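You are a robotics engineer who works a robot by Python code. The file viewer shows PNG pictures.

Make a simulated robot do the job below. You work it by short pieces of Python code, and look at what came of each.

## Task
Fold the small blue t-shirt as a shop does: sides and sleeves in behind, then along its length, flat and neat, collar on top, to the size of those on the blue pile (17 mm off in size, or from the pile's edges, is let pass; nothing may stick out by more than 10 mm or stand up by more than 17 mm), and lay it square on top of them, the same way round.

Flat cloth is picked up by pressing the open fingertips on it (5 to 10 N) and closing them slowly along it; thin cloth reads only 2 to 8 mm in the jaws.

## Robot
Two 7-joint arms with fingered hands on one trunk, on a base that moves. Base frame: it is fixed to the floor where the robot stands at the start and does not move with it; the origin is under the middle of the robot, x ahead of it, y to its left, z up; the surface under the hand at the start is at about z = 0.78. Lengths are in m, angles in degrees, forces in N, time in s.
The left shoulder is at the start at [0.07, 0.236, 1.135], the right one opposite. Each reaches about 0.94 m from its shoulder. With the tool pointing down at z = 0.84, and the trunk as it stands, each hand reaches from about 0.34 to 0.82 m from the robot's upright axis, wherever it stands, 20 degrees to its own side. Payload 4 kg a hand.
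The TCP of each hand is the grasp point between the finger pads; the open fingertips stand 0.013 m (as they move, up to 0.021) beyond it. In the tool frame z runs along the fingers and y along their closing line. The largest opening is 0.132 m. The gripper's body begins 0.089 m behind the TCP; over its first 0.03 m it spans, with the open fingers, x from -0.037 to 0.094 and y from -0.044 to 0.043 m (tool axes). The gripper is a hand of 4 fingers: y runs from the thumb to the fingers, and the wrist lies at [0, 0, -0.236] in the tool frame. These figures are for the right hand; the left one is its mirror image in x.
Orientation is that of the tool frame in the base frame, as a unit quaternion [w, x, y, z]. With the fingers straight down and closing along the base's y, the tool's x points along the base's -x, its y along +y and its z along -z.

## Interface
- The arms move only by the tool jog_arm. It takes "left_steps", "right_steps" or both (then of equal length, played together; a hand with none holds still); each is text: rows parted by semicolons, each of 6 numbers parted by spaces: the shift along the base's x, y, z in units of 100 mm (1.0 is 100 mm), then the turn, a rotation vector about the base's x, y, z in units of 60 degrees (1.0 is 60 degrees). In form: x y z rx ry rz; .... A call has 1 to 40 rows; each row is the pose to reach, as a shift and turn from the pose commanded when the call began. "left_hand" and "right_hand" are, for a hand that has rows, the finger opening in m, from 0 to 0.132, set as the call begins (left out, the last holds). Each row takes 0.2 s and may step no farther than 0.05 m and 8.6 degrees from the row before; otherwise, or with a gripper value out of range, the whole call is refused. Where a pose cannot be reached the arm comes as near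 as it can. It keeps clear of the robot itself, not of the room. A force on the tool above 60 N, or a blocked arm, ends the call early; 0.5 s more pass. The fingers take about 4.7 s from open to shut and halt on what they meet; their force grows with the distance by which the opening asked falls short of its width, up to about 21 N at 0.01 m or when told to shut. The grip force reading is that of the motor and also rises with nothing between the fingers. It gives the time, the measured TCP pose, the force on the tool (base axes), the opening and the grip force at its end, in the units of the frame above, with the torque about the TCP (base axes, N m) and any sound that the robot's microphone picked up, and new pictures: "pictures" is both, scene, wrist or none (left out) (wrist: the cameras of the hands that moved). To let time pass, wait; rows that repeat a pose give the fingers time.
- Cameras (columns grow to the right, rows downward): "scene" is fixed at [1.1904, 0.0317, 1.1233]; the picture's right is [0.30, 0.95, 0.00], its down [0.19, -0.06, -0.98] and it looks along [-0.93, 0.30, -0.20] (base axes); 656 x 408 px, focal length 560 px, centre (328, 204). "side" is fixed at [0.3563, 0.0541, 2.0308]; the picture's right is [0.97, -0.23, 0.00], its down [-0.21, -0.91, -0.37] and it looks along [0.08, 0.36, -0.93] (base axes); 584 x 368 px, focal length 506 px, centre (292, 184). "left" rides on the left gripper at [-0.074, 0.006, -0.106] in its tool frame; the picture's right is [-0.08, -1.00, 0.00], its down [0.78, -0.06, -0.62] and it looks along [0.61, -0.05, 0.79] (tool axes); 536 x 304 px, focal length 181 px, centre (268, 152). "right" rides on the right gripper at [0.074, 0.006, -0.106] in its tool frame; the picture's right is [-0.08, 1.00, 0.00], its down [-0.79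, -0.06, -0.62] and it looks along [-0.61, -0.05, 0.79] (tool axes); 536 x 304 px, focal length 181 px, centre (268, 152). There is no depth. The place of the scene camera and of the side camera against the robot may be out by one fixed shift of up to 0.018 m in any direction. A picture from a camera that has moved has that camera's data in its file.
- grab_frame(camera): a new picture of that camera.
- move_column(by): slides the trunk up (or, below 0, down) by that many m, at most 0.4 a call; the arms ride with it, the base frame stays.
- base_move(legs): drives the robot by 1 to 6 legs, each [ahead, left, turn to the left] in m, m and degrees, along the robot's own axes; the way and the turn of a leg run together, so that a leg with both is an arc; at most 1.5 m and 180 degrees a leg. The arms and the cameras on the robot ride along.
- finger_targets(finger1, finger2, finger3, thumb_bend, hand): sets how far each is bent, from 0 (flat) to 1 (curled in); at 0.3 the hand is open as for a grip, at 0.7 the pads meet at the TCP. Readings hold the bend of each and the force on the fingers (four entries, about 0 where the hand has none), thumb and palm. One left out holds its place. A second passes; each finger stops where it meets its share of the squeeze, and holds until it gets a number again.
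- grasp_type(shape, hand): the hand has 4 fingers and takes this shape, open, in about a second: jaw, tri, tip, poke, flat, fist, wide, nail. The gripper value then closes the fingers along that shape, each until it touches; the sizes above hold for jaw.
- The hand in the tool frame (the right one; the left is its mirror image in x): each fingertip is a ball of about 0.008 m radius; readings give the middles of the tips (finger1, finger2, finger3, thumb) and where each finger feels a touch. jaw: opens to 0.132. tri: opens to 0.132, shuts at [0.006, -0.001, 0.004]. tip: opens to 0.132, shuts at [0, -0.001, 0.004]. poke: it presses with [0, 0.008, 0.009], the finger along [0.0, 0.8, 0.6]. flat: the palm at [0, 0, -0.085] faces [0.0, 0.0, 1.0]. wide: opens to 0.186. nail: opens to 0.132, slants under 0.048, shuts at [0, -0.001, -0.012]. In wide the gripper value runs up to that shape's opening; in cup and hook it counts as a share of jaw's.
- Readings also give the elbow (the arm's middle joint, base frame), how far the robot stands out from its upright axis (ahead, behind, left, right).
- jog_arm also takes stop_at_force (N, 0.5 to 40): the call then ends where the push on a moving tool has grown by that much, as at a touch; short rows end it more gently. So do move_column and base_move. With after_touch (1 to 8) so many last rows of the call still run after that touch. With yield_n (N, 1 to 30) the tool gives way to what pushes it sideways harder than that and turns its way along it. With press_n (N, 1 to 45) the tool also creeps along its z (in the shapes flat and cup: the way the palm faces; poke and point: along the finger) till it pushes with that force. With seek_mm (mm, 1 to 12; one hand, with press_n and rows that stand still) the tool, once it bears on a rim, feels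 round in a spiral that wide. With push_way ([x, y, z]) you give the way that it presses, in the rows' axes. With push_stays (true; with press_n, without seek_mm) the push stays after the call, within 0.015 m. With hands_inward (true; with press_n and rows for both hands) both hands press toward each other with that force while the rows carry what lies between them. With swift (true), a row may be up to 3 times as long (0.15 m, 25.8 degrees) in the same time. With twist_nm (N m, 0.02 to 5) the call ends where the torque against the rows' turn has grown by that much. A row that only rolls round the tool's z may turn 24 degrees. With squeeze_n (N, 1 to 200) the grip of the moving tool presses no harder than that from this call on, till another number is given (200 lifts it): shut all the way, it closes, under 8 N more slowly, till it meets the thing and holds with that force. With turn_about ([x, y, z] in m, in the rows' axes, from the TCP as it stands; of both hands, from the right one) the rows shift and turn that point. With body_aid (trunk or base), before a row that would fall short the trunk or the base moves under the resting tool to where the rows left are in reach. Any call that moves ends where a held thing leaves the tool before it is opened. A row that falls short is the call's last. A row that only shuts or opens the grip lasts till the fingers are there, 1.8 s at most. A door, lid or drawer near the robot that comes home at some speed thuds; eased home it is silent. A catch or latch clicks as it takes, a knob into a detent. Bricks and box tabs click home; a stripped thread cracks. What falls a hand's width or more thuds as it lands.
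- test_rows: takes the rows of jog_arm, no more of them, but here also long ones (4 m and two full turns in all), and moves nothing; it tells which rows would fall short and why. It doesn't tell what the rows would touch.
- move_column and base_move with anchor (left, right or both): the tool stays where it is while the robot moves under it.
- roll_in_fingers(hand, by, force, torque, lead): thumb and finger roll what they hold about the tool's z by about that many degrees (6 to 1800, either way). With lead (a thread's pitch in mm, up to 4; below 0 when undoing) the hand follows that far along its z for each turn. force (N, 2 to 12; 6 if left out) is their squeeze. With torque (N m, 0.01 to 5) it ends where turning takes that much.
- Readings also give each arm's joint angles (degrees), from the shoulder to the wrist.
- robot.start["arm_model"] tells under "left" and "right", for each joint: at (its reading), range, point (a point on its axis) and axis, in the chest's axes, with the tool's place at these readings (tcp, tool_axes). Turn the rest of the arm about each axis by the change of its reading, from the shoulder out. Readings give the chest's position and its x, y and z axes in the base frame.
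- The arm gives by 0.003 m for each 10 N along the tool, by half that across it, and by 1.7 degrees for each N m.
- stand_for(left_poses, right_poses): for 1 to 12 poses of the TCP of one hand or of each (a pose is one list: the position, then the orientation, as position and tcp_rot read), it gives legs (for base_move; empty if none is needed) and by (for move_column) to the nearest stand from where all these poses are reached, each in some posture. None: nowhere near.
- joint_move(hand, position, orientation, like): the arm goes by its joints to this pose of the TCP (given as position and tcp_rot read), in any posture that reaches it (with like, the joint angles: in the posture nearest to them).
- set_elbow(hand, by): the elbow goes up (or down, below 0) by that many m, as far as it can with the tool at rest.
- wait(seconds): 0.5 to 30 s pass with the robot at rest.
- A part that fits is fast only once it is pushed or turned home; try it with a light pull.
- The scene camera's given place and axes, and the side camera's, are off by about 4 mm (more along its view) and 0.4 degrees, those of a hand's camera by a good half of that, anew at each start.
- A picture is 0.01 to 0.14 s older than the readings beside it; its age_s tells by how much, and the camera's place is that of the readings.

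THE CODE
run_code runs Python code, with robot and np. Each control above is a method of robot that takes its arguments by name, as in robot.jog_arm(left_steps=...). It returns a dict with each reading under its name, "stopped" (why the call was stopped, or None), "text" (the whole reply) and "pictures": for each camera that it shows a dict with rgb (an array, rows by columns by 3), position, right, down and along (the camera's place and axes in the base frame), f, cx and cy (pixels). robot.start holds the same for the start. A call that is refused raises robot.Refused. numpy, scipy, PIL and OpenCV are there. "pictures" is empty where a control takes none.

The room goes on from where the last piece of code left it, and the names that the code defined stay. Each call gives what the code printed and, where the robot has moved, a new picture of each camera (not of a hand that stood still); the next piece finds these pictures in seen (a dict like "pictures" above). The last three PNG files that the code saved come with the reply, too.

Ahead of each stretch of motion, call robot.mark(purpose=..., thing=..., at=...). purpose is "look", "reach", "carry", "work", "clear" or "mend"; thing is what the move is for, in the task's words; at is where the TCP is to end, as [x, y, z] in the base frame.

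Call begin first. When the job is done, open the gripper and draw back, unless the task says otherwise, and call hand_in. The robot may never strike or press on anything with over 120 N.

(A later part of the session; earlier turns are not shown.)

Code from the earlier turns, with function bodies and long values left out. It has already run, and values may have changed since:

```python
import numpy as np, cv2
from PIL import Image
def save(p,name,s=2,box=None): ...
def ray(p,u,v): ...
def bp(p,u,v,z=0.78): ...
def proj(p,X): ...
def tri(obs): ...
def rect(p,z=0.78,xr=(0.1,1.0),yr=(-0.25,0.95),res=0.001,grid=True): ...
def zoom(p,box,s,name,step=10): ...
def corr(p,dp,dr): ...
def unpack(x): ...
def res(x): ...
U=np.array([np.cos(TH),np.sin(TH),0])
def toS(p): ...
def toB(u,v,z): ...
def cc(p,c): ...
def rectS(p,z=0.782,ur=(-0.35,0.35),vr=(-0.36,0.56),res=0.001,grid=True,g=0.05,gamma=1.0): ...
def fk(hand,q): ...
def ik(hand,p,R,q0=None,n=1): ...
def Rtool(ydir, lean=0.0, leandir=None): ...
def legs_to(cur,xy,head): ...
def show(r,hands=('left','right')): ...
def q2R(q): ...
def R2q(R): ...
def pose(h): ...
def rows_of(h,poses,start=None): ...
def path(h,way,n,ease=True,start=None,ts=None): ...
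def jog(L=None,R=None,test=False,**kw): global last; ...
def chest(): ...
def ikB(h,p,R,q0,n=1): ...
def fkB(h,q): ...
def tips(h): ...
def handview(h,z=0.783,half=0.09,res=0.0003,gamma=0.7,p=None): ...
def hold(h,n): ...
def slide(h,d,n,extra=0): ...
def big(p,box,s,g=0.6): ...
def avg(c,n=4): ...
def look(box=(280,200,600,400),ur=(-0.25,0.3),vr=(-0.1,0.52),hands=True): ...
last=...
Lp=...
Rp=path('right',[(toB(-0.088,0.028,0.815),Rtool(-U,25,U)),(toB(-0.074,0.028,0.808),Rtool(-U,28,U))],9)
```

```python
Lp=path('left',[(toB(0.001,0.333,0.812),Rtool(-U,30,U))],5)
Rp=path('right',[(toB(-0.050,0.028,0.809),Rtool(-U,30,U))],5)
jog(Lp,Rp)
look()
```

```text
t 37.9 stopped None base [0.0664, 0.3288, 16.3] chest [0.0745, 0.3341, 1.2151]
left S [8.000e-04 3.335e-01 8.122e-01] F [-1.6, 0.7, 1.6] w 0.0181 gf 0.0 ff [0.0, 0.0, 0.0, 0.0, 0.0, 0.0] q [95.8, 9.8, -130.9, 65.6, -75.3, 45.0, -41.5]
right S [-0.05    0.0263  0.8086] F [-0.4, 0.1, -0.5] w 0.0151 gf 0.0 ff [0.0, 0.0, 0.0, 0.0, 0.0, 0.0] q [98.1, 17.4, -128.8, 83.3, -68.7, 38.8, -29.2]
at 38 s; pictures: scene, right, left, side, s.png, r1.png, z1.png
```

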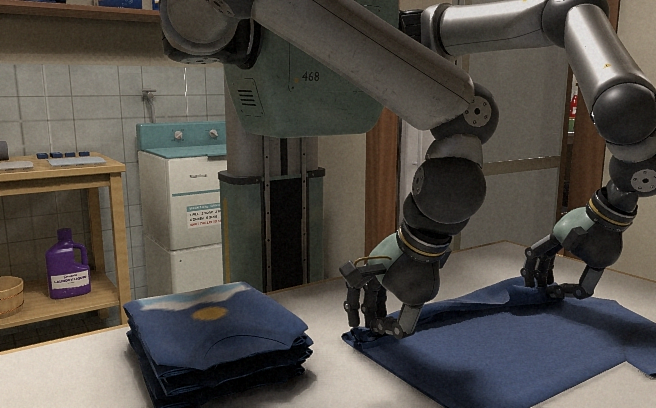

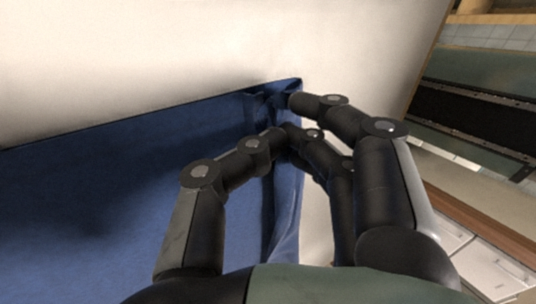

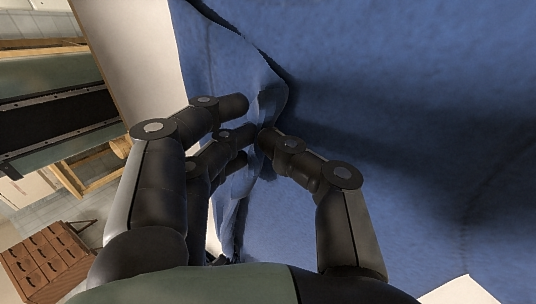

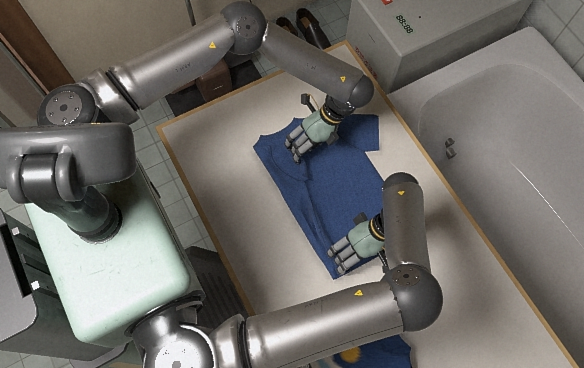

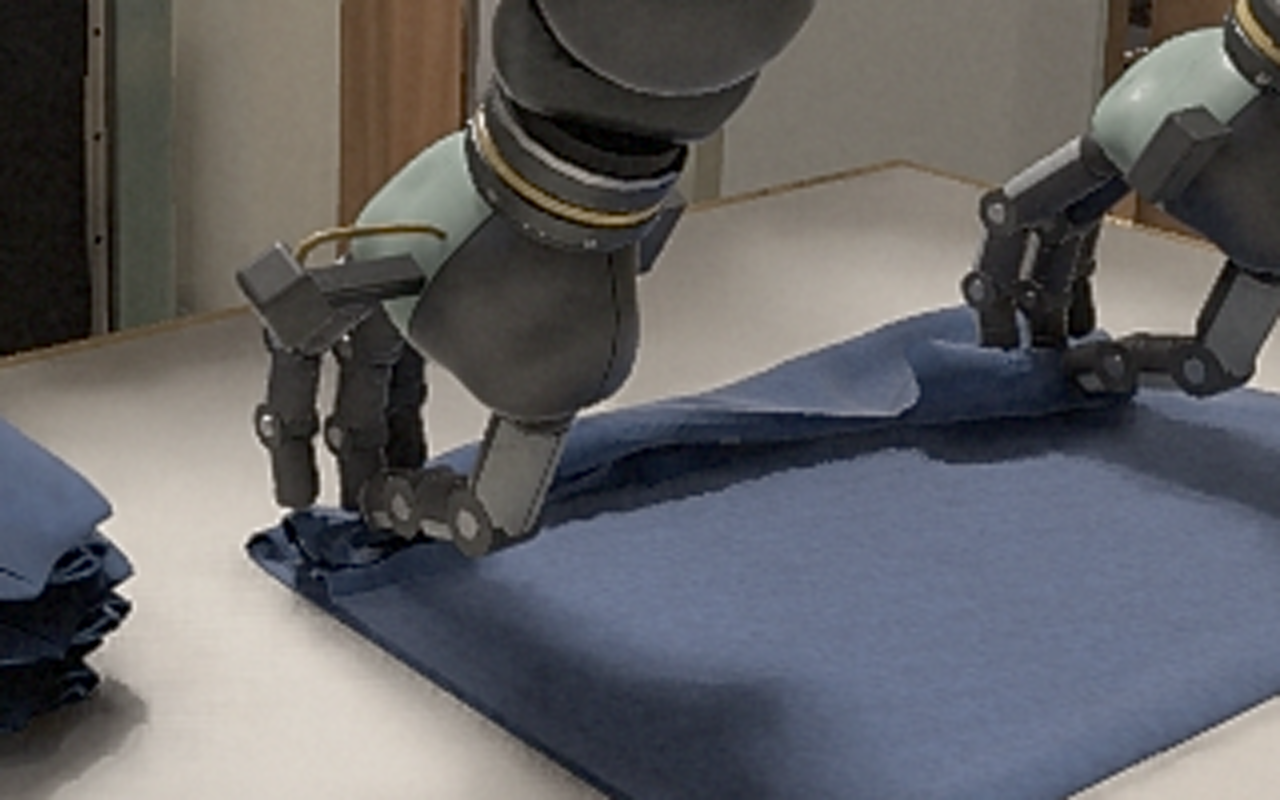

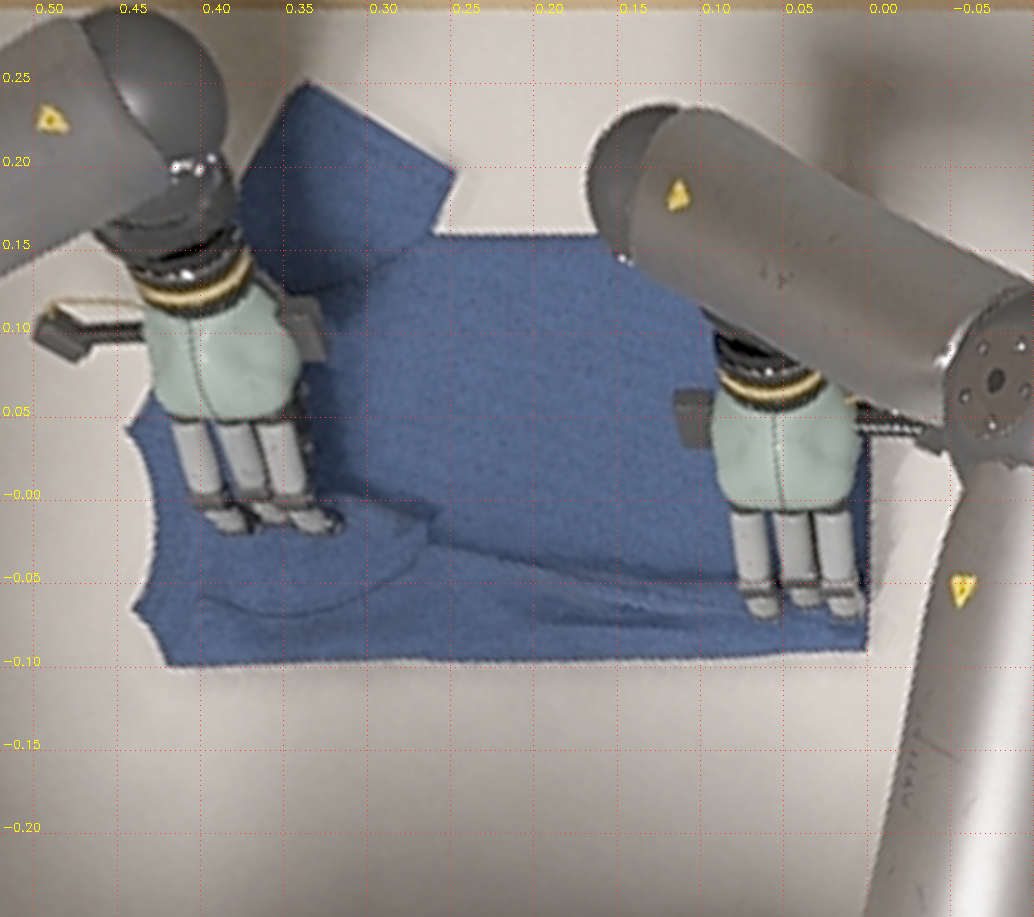

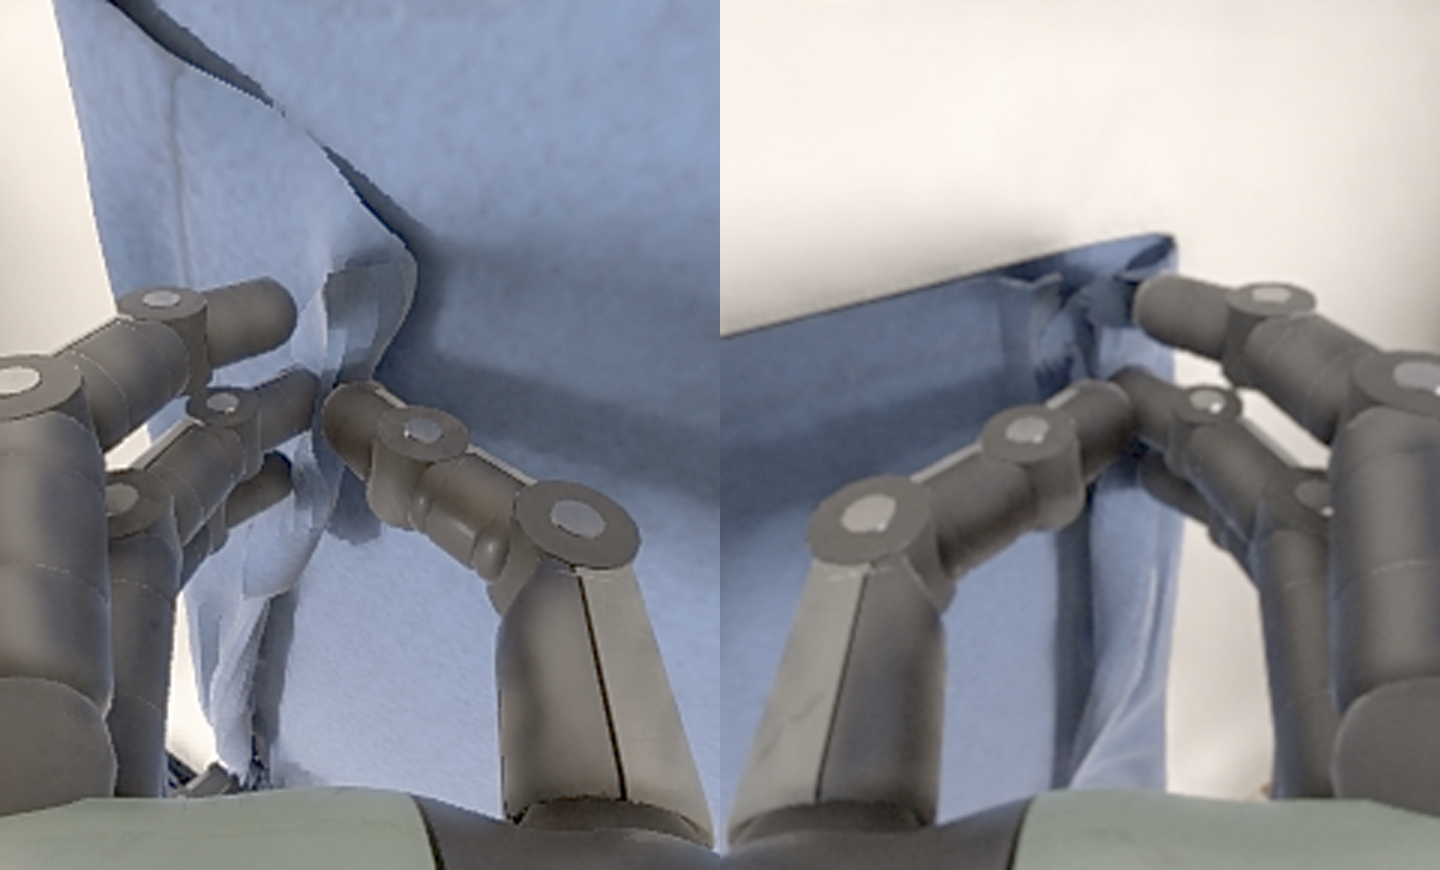

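```python
robot.mark(purpose='clear',thing='near side of the small blue t-shirt',at=toB(0.04,0.333,0.85).tolist())
Lp=path('left',[(toB(0.010,0.333,0.813),Rtool(-U,24,U)),(toB(0.035,0.333,0.818),Rtool(-U,14,U)),(toB(0.06,0.333,0.850),Rtool(-U,5,U))],10,ts=[0,0.35,0.65,1])
Rp=path('right',[(toB(-0.042,0.028,0.811),Rtool(-U,24,U)),(toB(-0.017,0.028,0.816),Rtool(-U,14,U)),(toB(0.008,0.028,0.850),Rtool(-U,5,U))],10,ts=[0,0.35,0.65,1])
jog(Lp,Rp,left_hand=0.028,right_hand=0.028)
look()
```

```text
t 40.4 stopped None base [0.0664, 0.3288, 16.3] chest [0.0745, 0.3342, 1.2162]
left S [0.0594 0.3332 0.8496] F [-0.3, 0.0, 0.3] w 0.0273 gf 0.1 ff [0.0, 0.0, 0.0, 0.1, 0.0, 0.0] q [103.9, 21.9, -122.9, 86.9, -65.4, 18.7, -26.3]
right S [0.0087 0.0284 0.851 ] F [0.0, -0.3, -0.3] w 0.027 gf 0.0 ff [0.1, 0.1, 0.1, 0.0, 0.0, 0.0] q [106.3, 26.0, -123.3, 100.5, -63.7, 14.2, -17.3]
at 40 s; pictures: scene, right, left, side, s.png, r1.png, z1.png
```

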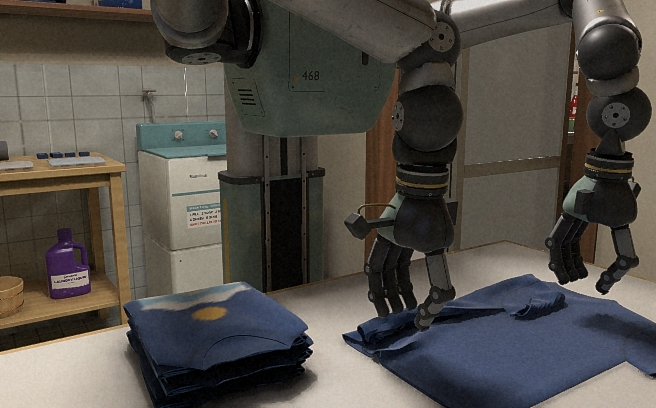

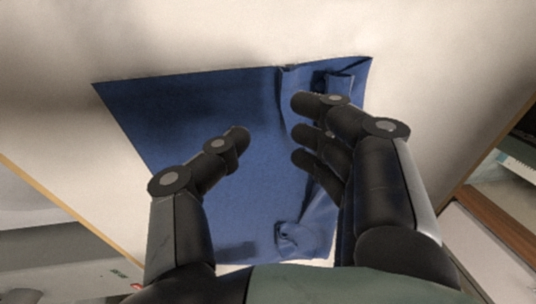

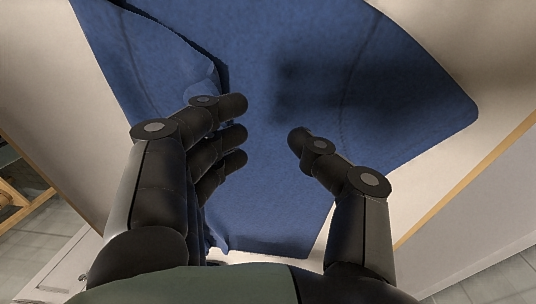

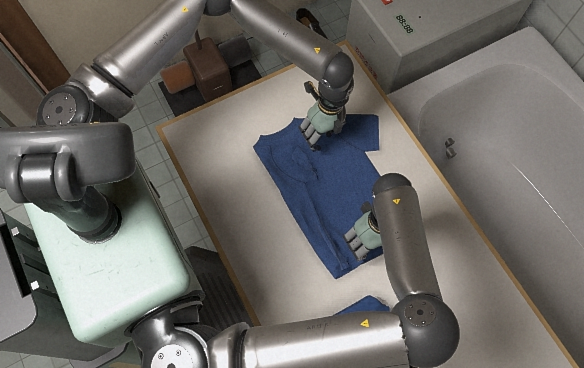

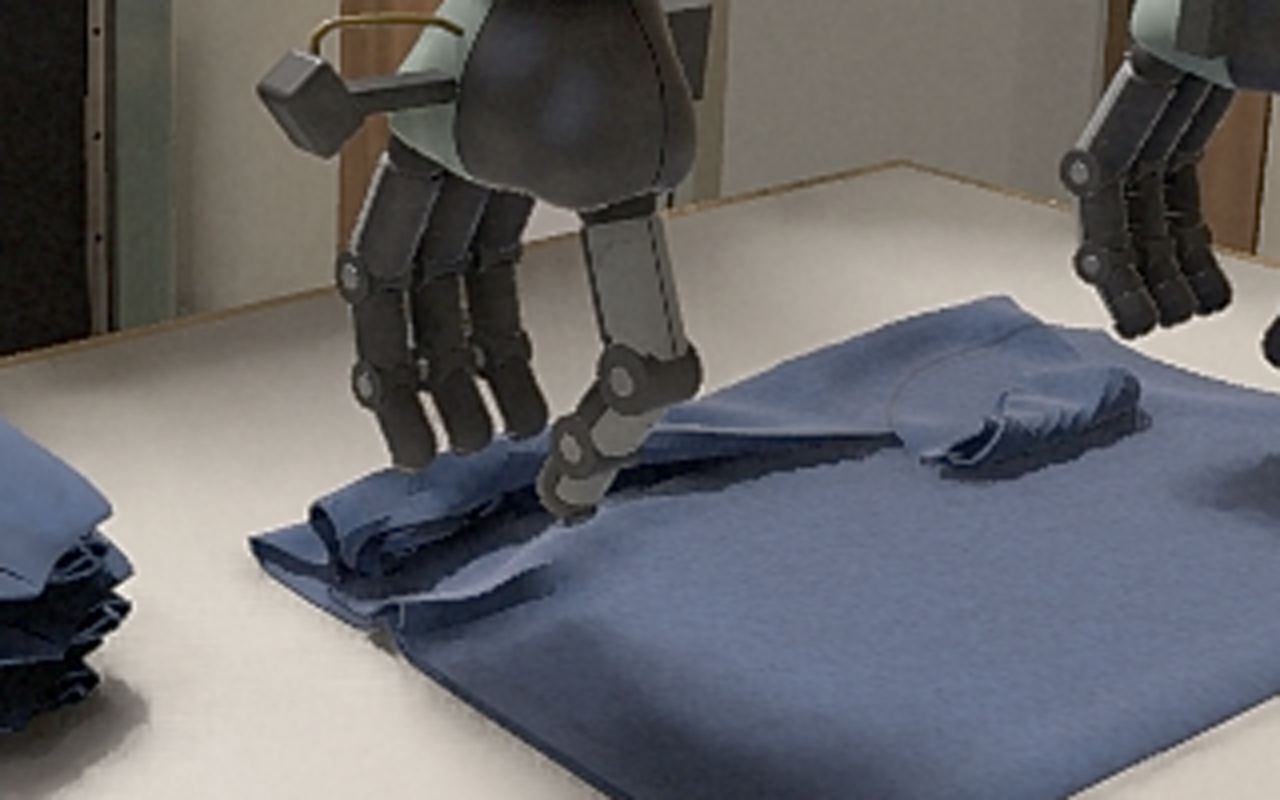

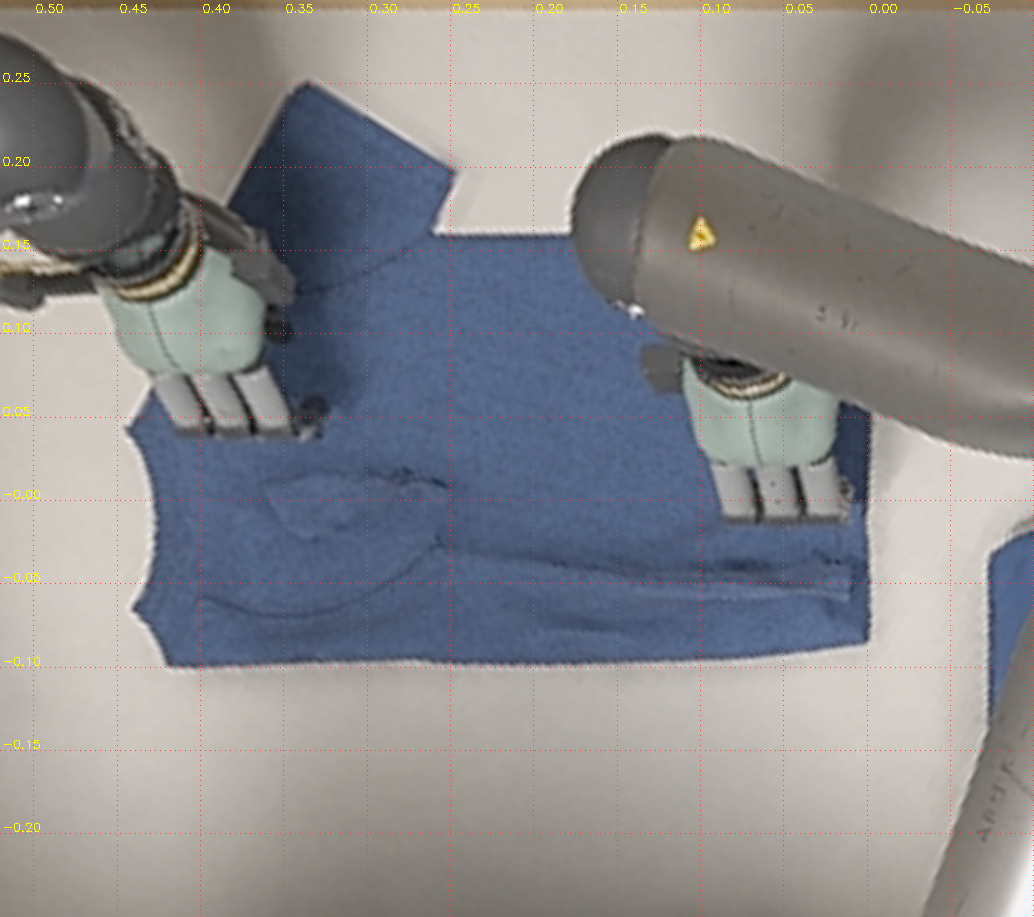

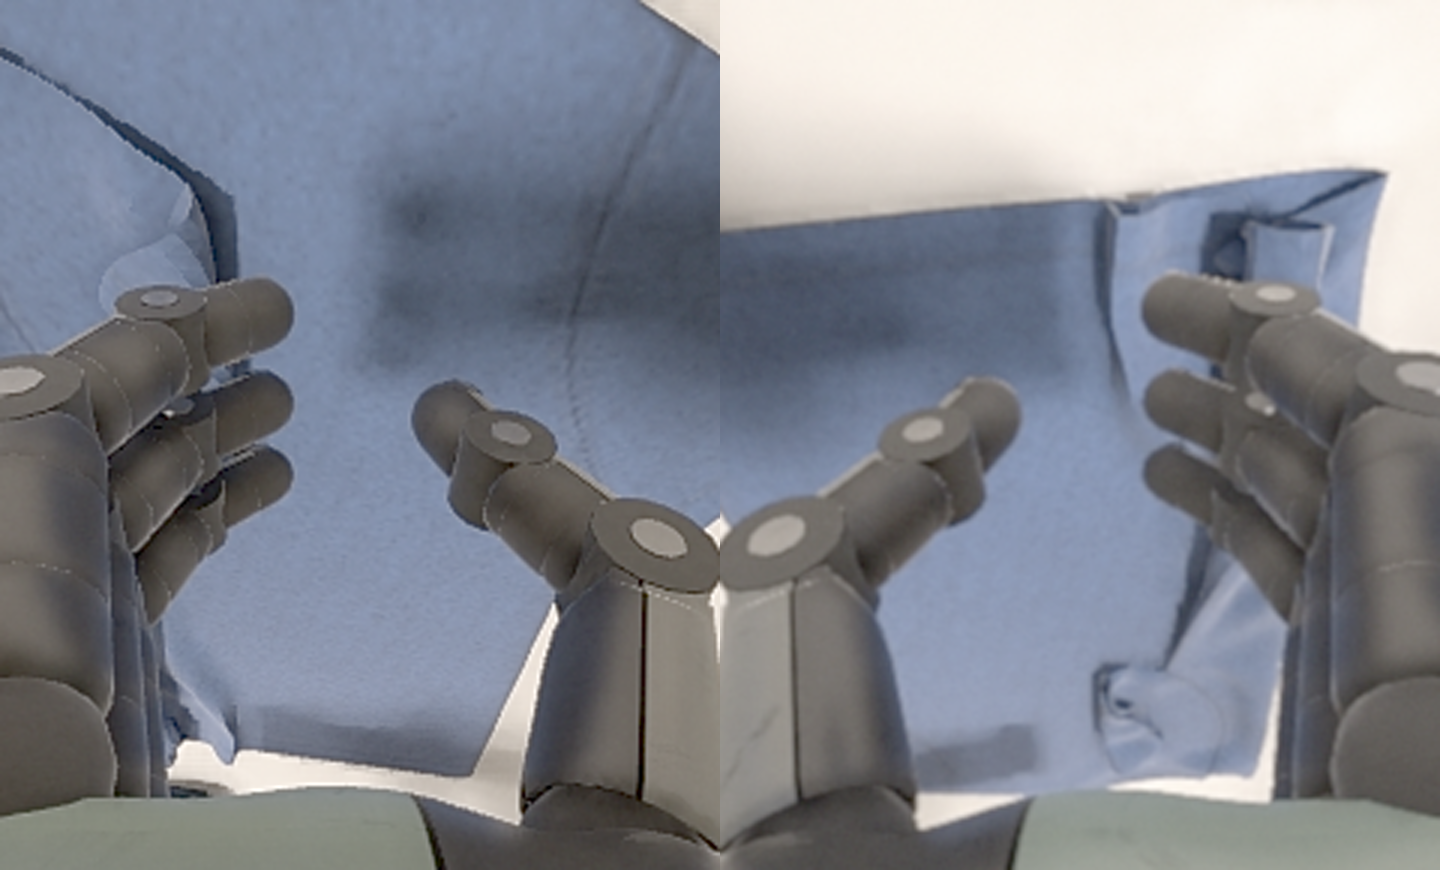

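```python
ps=avg('scene',8)
p=dict(ps); p['rgb']=(255*(p['rgb']/255.)**0.6)
zoom(p,(335,290,445,375),12,'z1.png')
zoom(p,(470,265,590,335),12,'z2.png')
p=avg('right',6); p['rgb']=(255*(p['rgb']/255.)**0.6)
zoom(p,(260,45,390,135),10,'z3.png')
```

```text
at 40 s; pictures: z1.png, z2.png, z3.png
```

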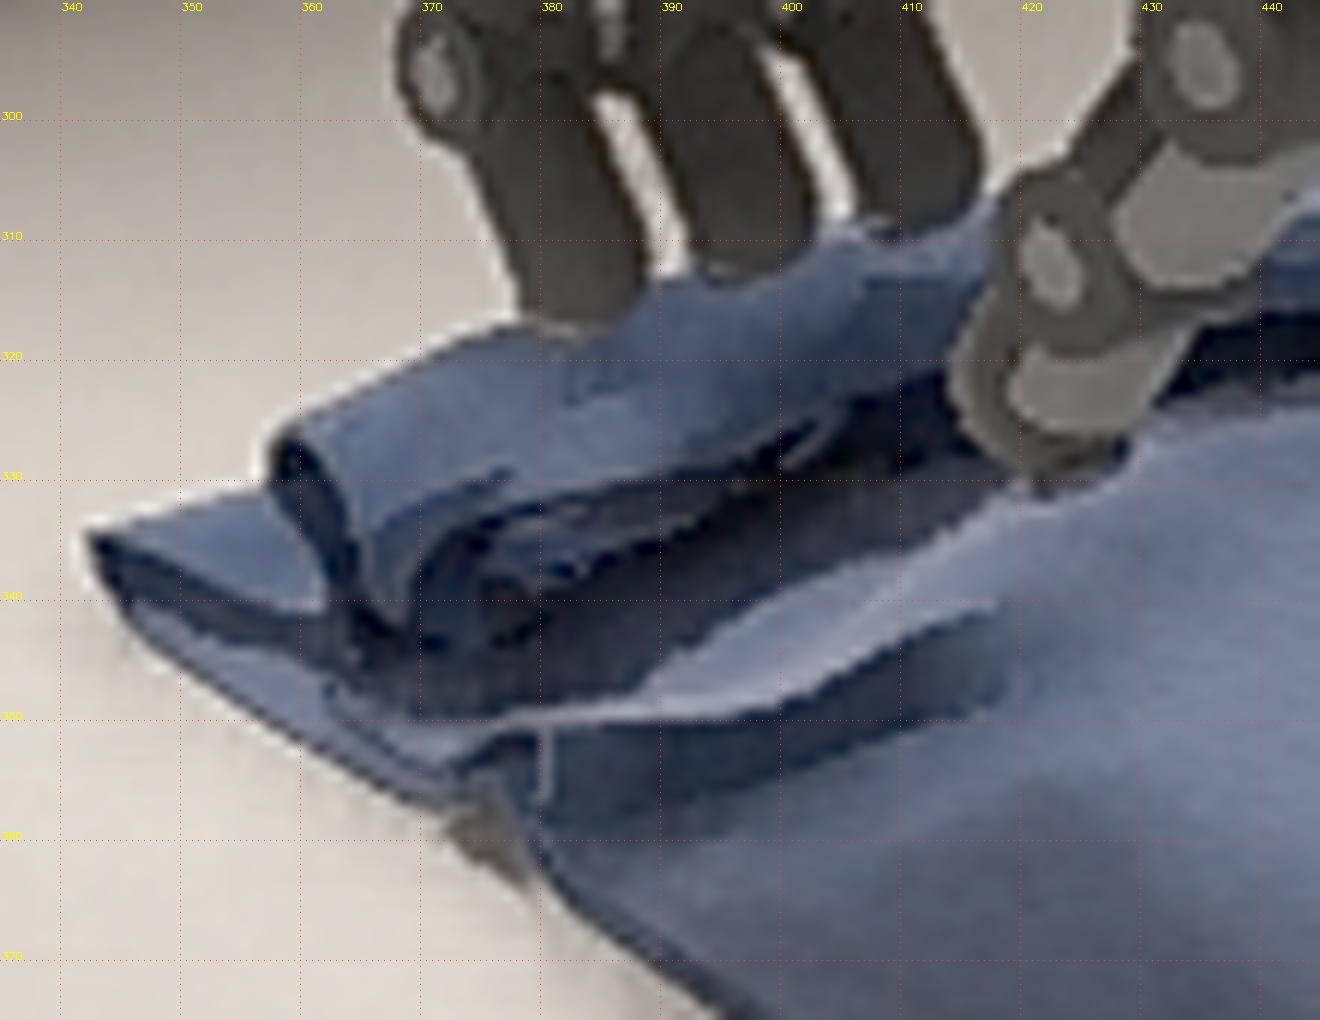

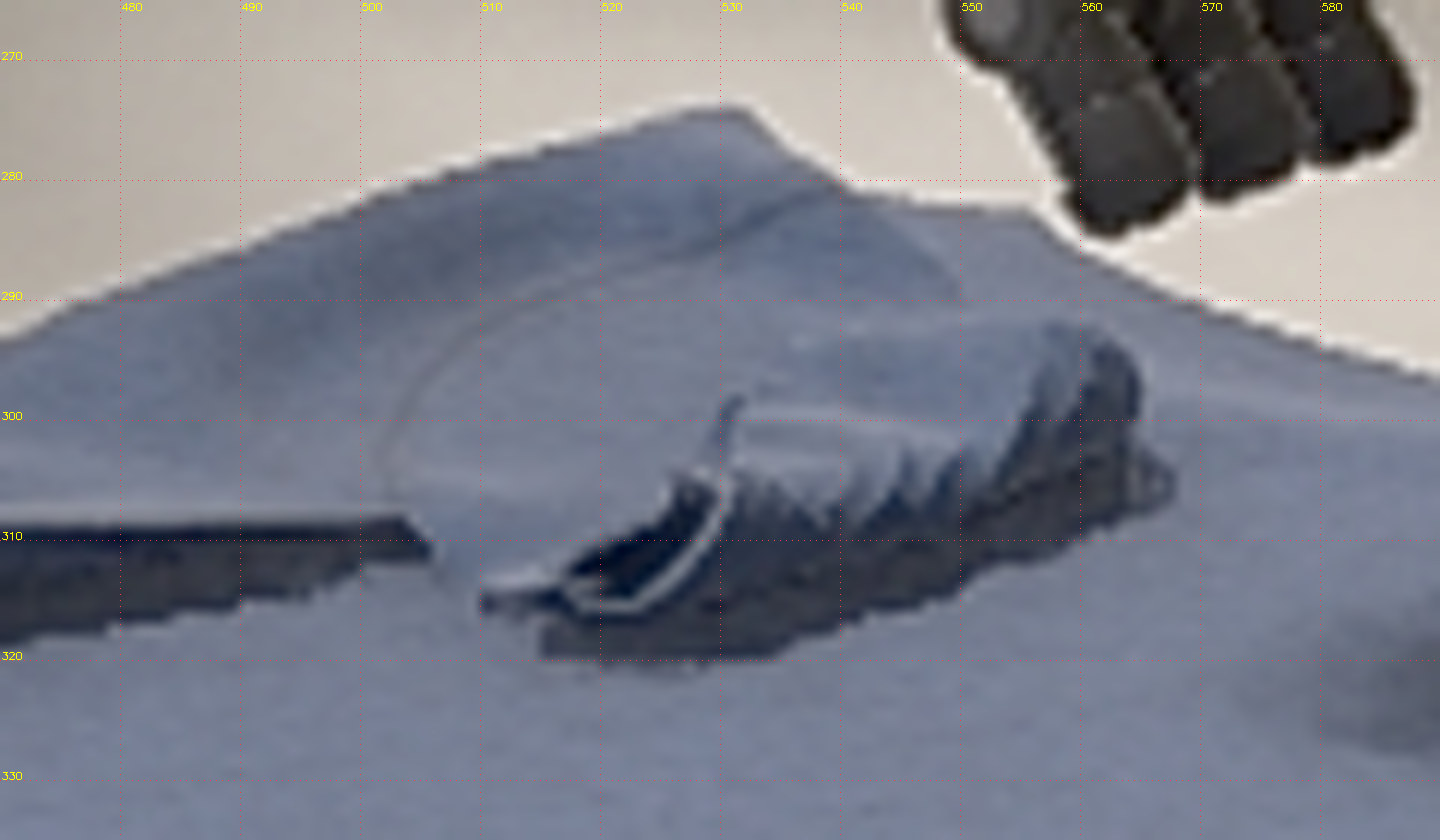

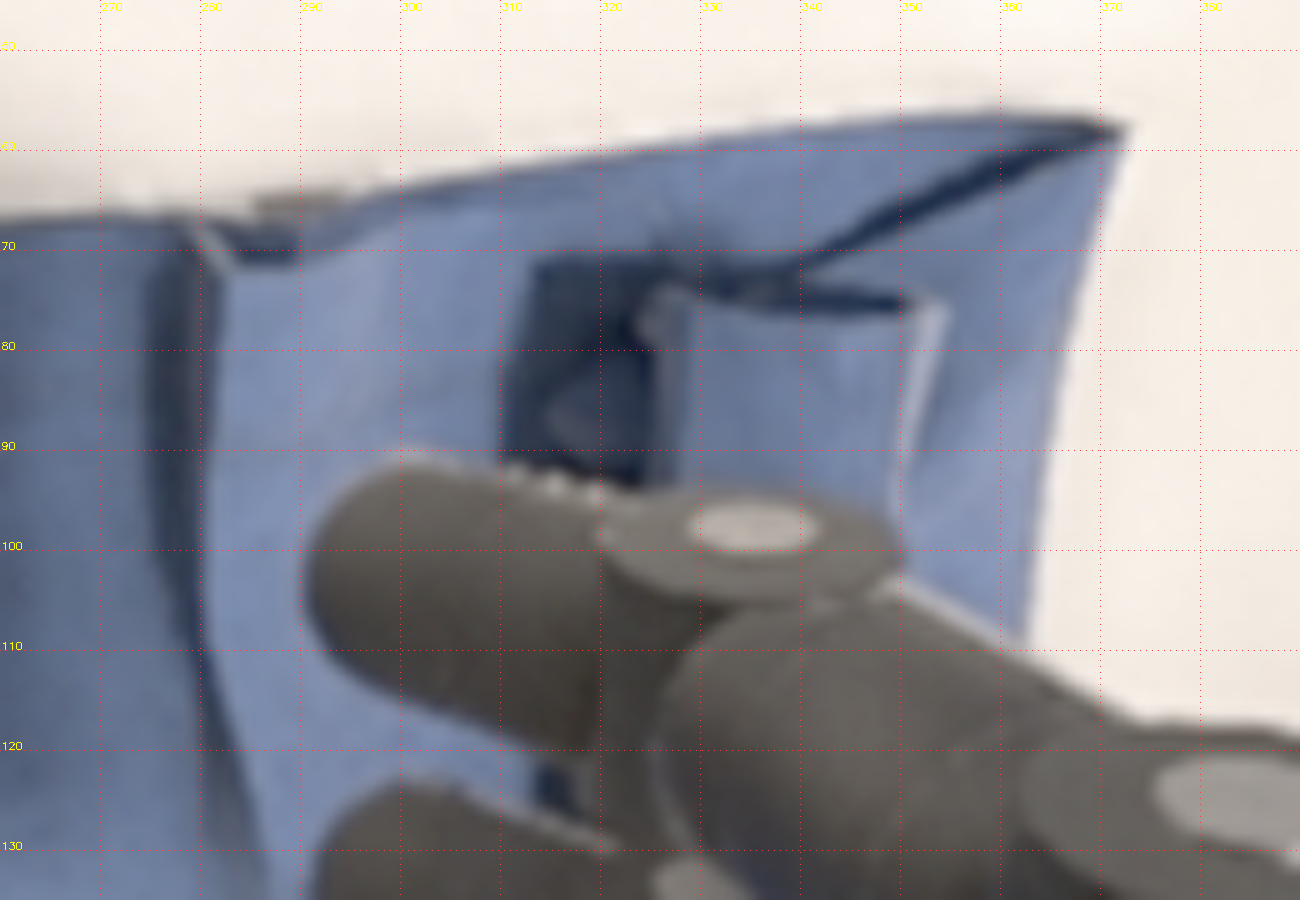

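```python
pr=avg('right',6); pl=avg('left',6); pd=avg('side',8)
for n,o in [('tail top',[(ps,358.5,326.5),(pr,354,75.5)]),('tail base',[(ps,366,343),(pr,326,75)]),('fold corner',[(ps,342.5,334.5),(pr,372.5,58)]),('ridge',[(ps,380,350.5),(pr,283,71)])]:
    Xp,e=tri(o); print(n,toS(Xp).round(4),e)
def enh(p,box,s):
    im=np.asarray(p['rgb']).astype(float); q=dict(p); sub=im[box[1]:box[3],box[0]:box[2]]
    m=sub[...,2]>sub[...,0]*1.2; lo,hi=np.percentile(sub[...,2][m],[1,99.7])
    q['rgb']=np.clip((im[...,2:3]-lo)/(hi-lo),0,1).repeat(3,2)*255
    return zoom(q,box,s,None)
Image.fromarray(enh(pd,(245,125,335,205),12)).save('z1.png')
Image.fromarray(enh(pr,(260,200,350,270),12)).save('z2.png')
Image.fromarray(enh(pl,(150,50,250,130),11)).save('z3.png')
```

```text
tail top [-0.0634  0.005   0.8081] [array([-3.3, -0.4]), array([-4.5,  4.6])]
tail base [-0.0478  0.0071  0.7897] [array([-2.7, -0. ]), array([-2.7,  3.4])]
fold corner [-0.0867 -0.0034  0.7903] [array([-2.6, -0.7]), array([-4. ,  3.5])]
ridge [-0.0078 -0.0019  0.7975] [array([-2.9,  0.3]), array([-2.3,  4.1])]
at 40 s; pictures: z1.png, z2.png, z3.png
```

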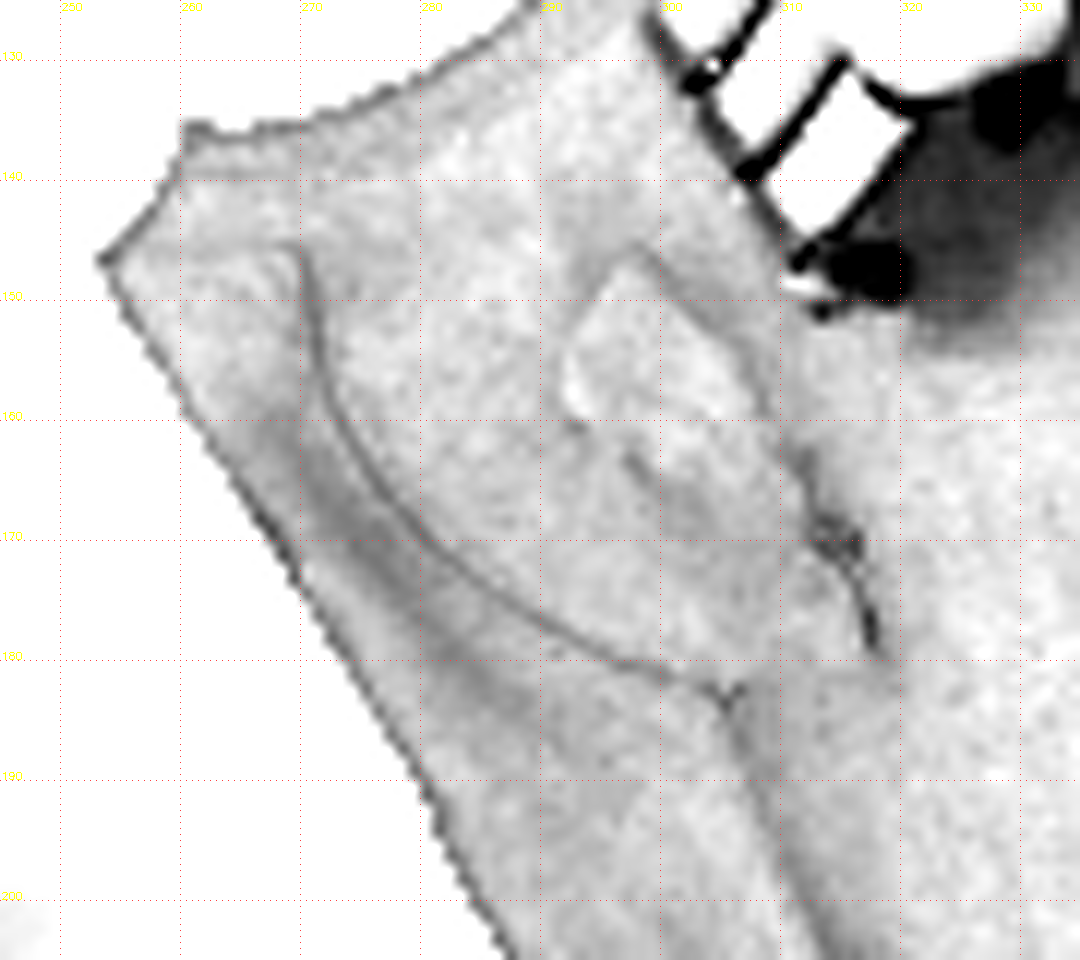

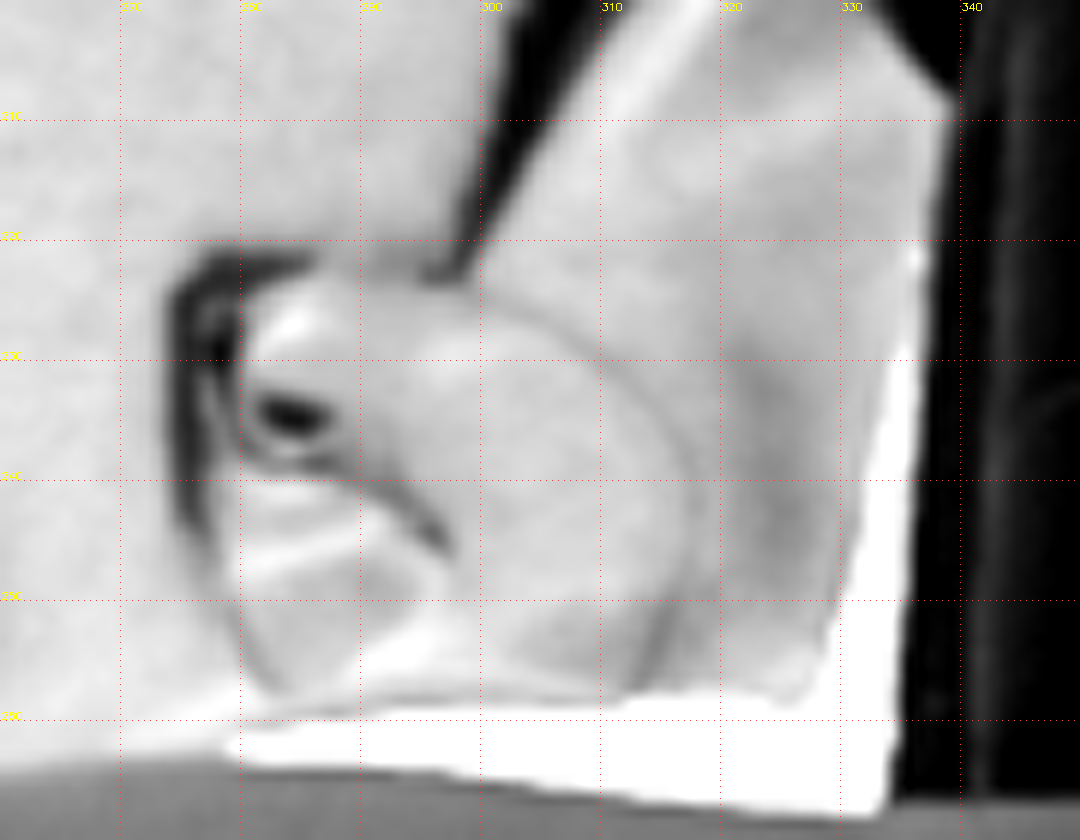

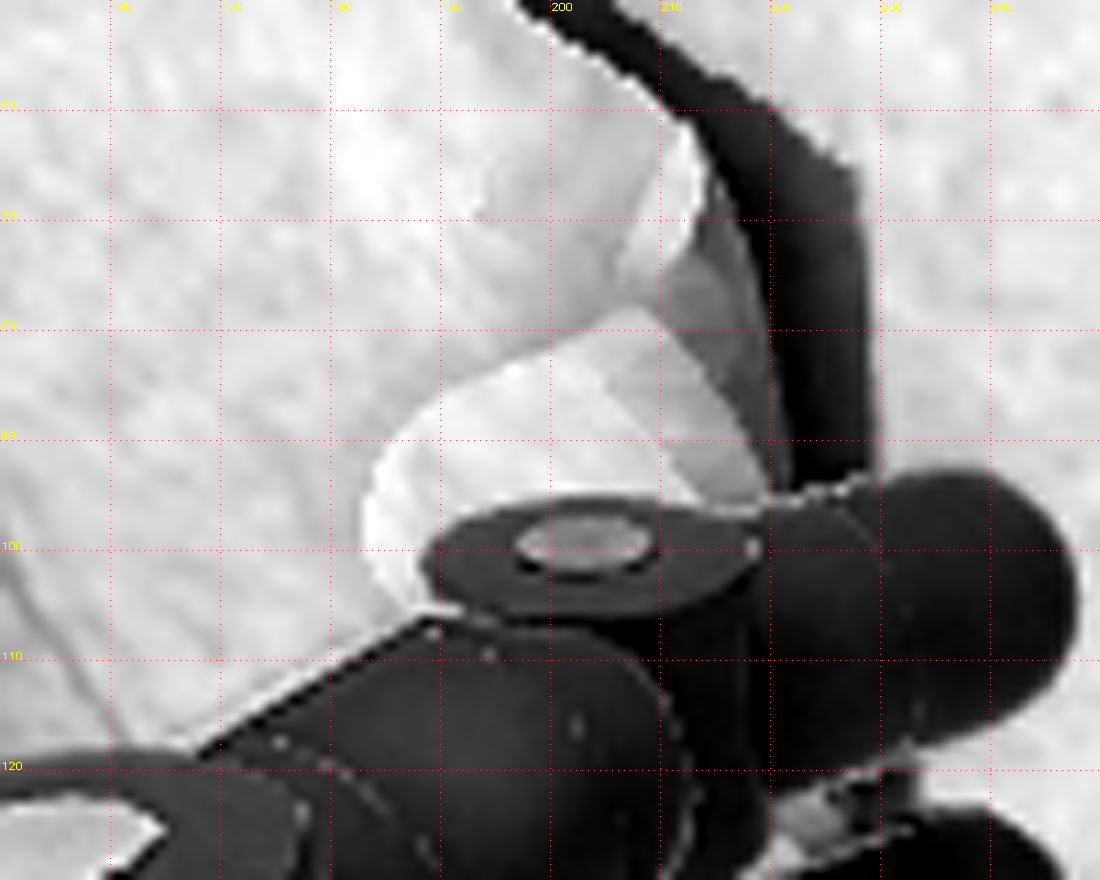

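```python
def tipat(u,v,z,R,off): return (toB(u,v,z)-R@np.array(off),R)
RS=Rtool(-U,-18,U); off=[0,0.0355,0.005]
robot.mark(purpose='mend',thing='smooth the curled cuff and hem edge',at=toB(0.06,0.325,0.81).tolist())
Lp=path('left',[tipat(-0.035,0.322,0.835,Rtool(-U,-12,U),off),tipat(-0.048,0.320,0.806,RS,off),tipat(-0.040,0.320,0.797,RS,off)],10,ts=[0,0.55,0.85,1])
Rp=path('right',[tipat(-0.075,0.034,0.838,Rtool(-U,-12,U),off),tipat(-0.090,0.034,0.812,RS,off),tipat(-0.080,0.034,0.801,RS,off)],10,ts=[0,0.55,0.85,1])
Lp+=[tipat(-0.040+0.009*i,0.320,0.797,RS,off) for i in range(1,6)]
Rp+=[tipat(-0.080+0.007*i,0.034,0.801-0.0005*i,RS,off) for i in range(1,6)]
jog(Lp,Rp,test=True)
jog(Lp,Rp,left_hand=0.055,right_hand=0.055)
print(tips('left').round(4),tips('right').round(4))
look()
```

```text
every row is in reach
left fingertips at the last pose, as now bent (base frame): [[0.522, 0.631, 0.802], [0.528, 0.609, 0.802], [0.535, 0.587, 0.802], [0.57, 0.621, 0.817]]
right fingertips at the last pose, as now bent (base frame): [[0.563, 0.299, 0.801], [0.557, 0.321, 0.802], [0.551, 0.343, 0.802], [0.599, 0.333, 0.817]]
t 44.4 stopped None base [0.0664, 0.3288, 16.3] chest [0.0739, 0.3339, 1.2154]
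left S [0.0375 0.3199 0.8129] F [0.5, -0.5, -1.0] w 0.0537 gf 0.0 ff [0.0, 0.0, 0.1, 0.0, 0.0, 0.0] q [101.1, 28.2, -123.9, 110.7, -56.6, -18.5, -11.1]
right S [-0.0136  0.0349  0.8138] F [0.1, -0.1, 0.0] w 0.0537 gf 0.1 ff [0.1, 0.0, 0.0, 0.0, 0.1, 0.0] q [103.3, 29.3, -127.0, 121.0, -56.6, -22.9, -3.6]
[[0.0051 0.3434 0.7967]
 [0.0056 0.3197 0.797 ]
 [0.0056 0.2972 0.7973]
 [0.0741 0.3196 0.8204]] [[-0.045   0.0117  0.7976]
 [-0.0453  0.0346  0.7984]
 [-0.0466  0.0581  0.7978]
 [ 0.0224  0.0346  0.8208]]
at 44 s; pictures: scene, right, left, side, s.png, r1.png, z1.png
```

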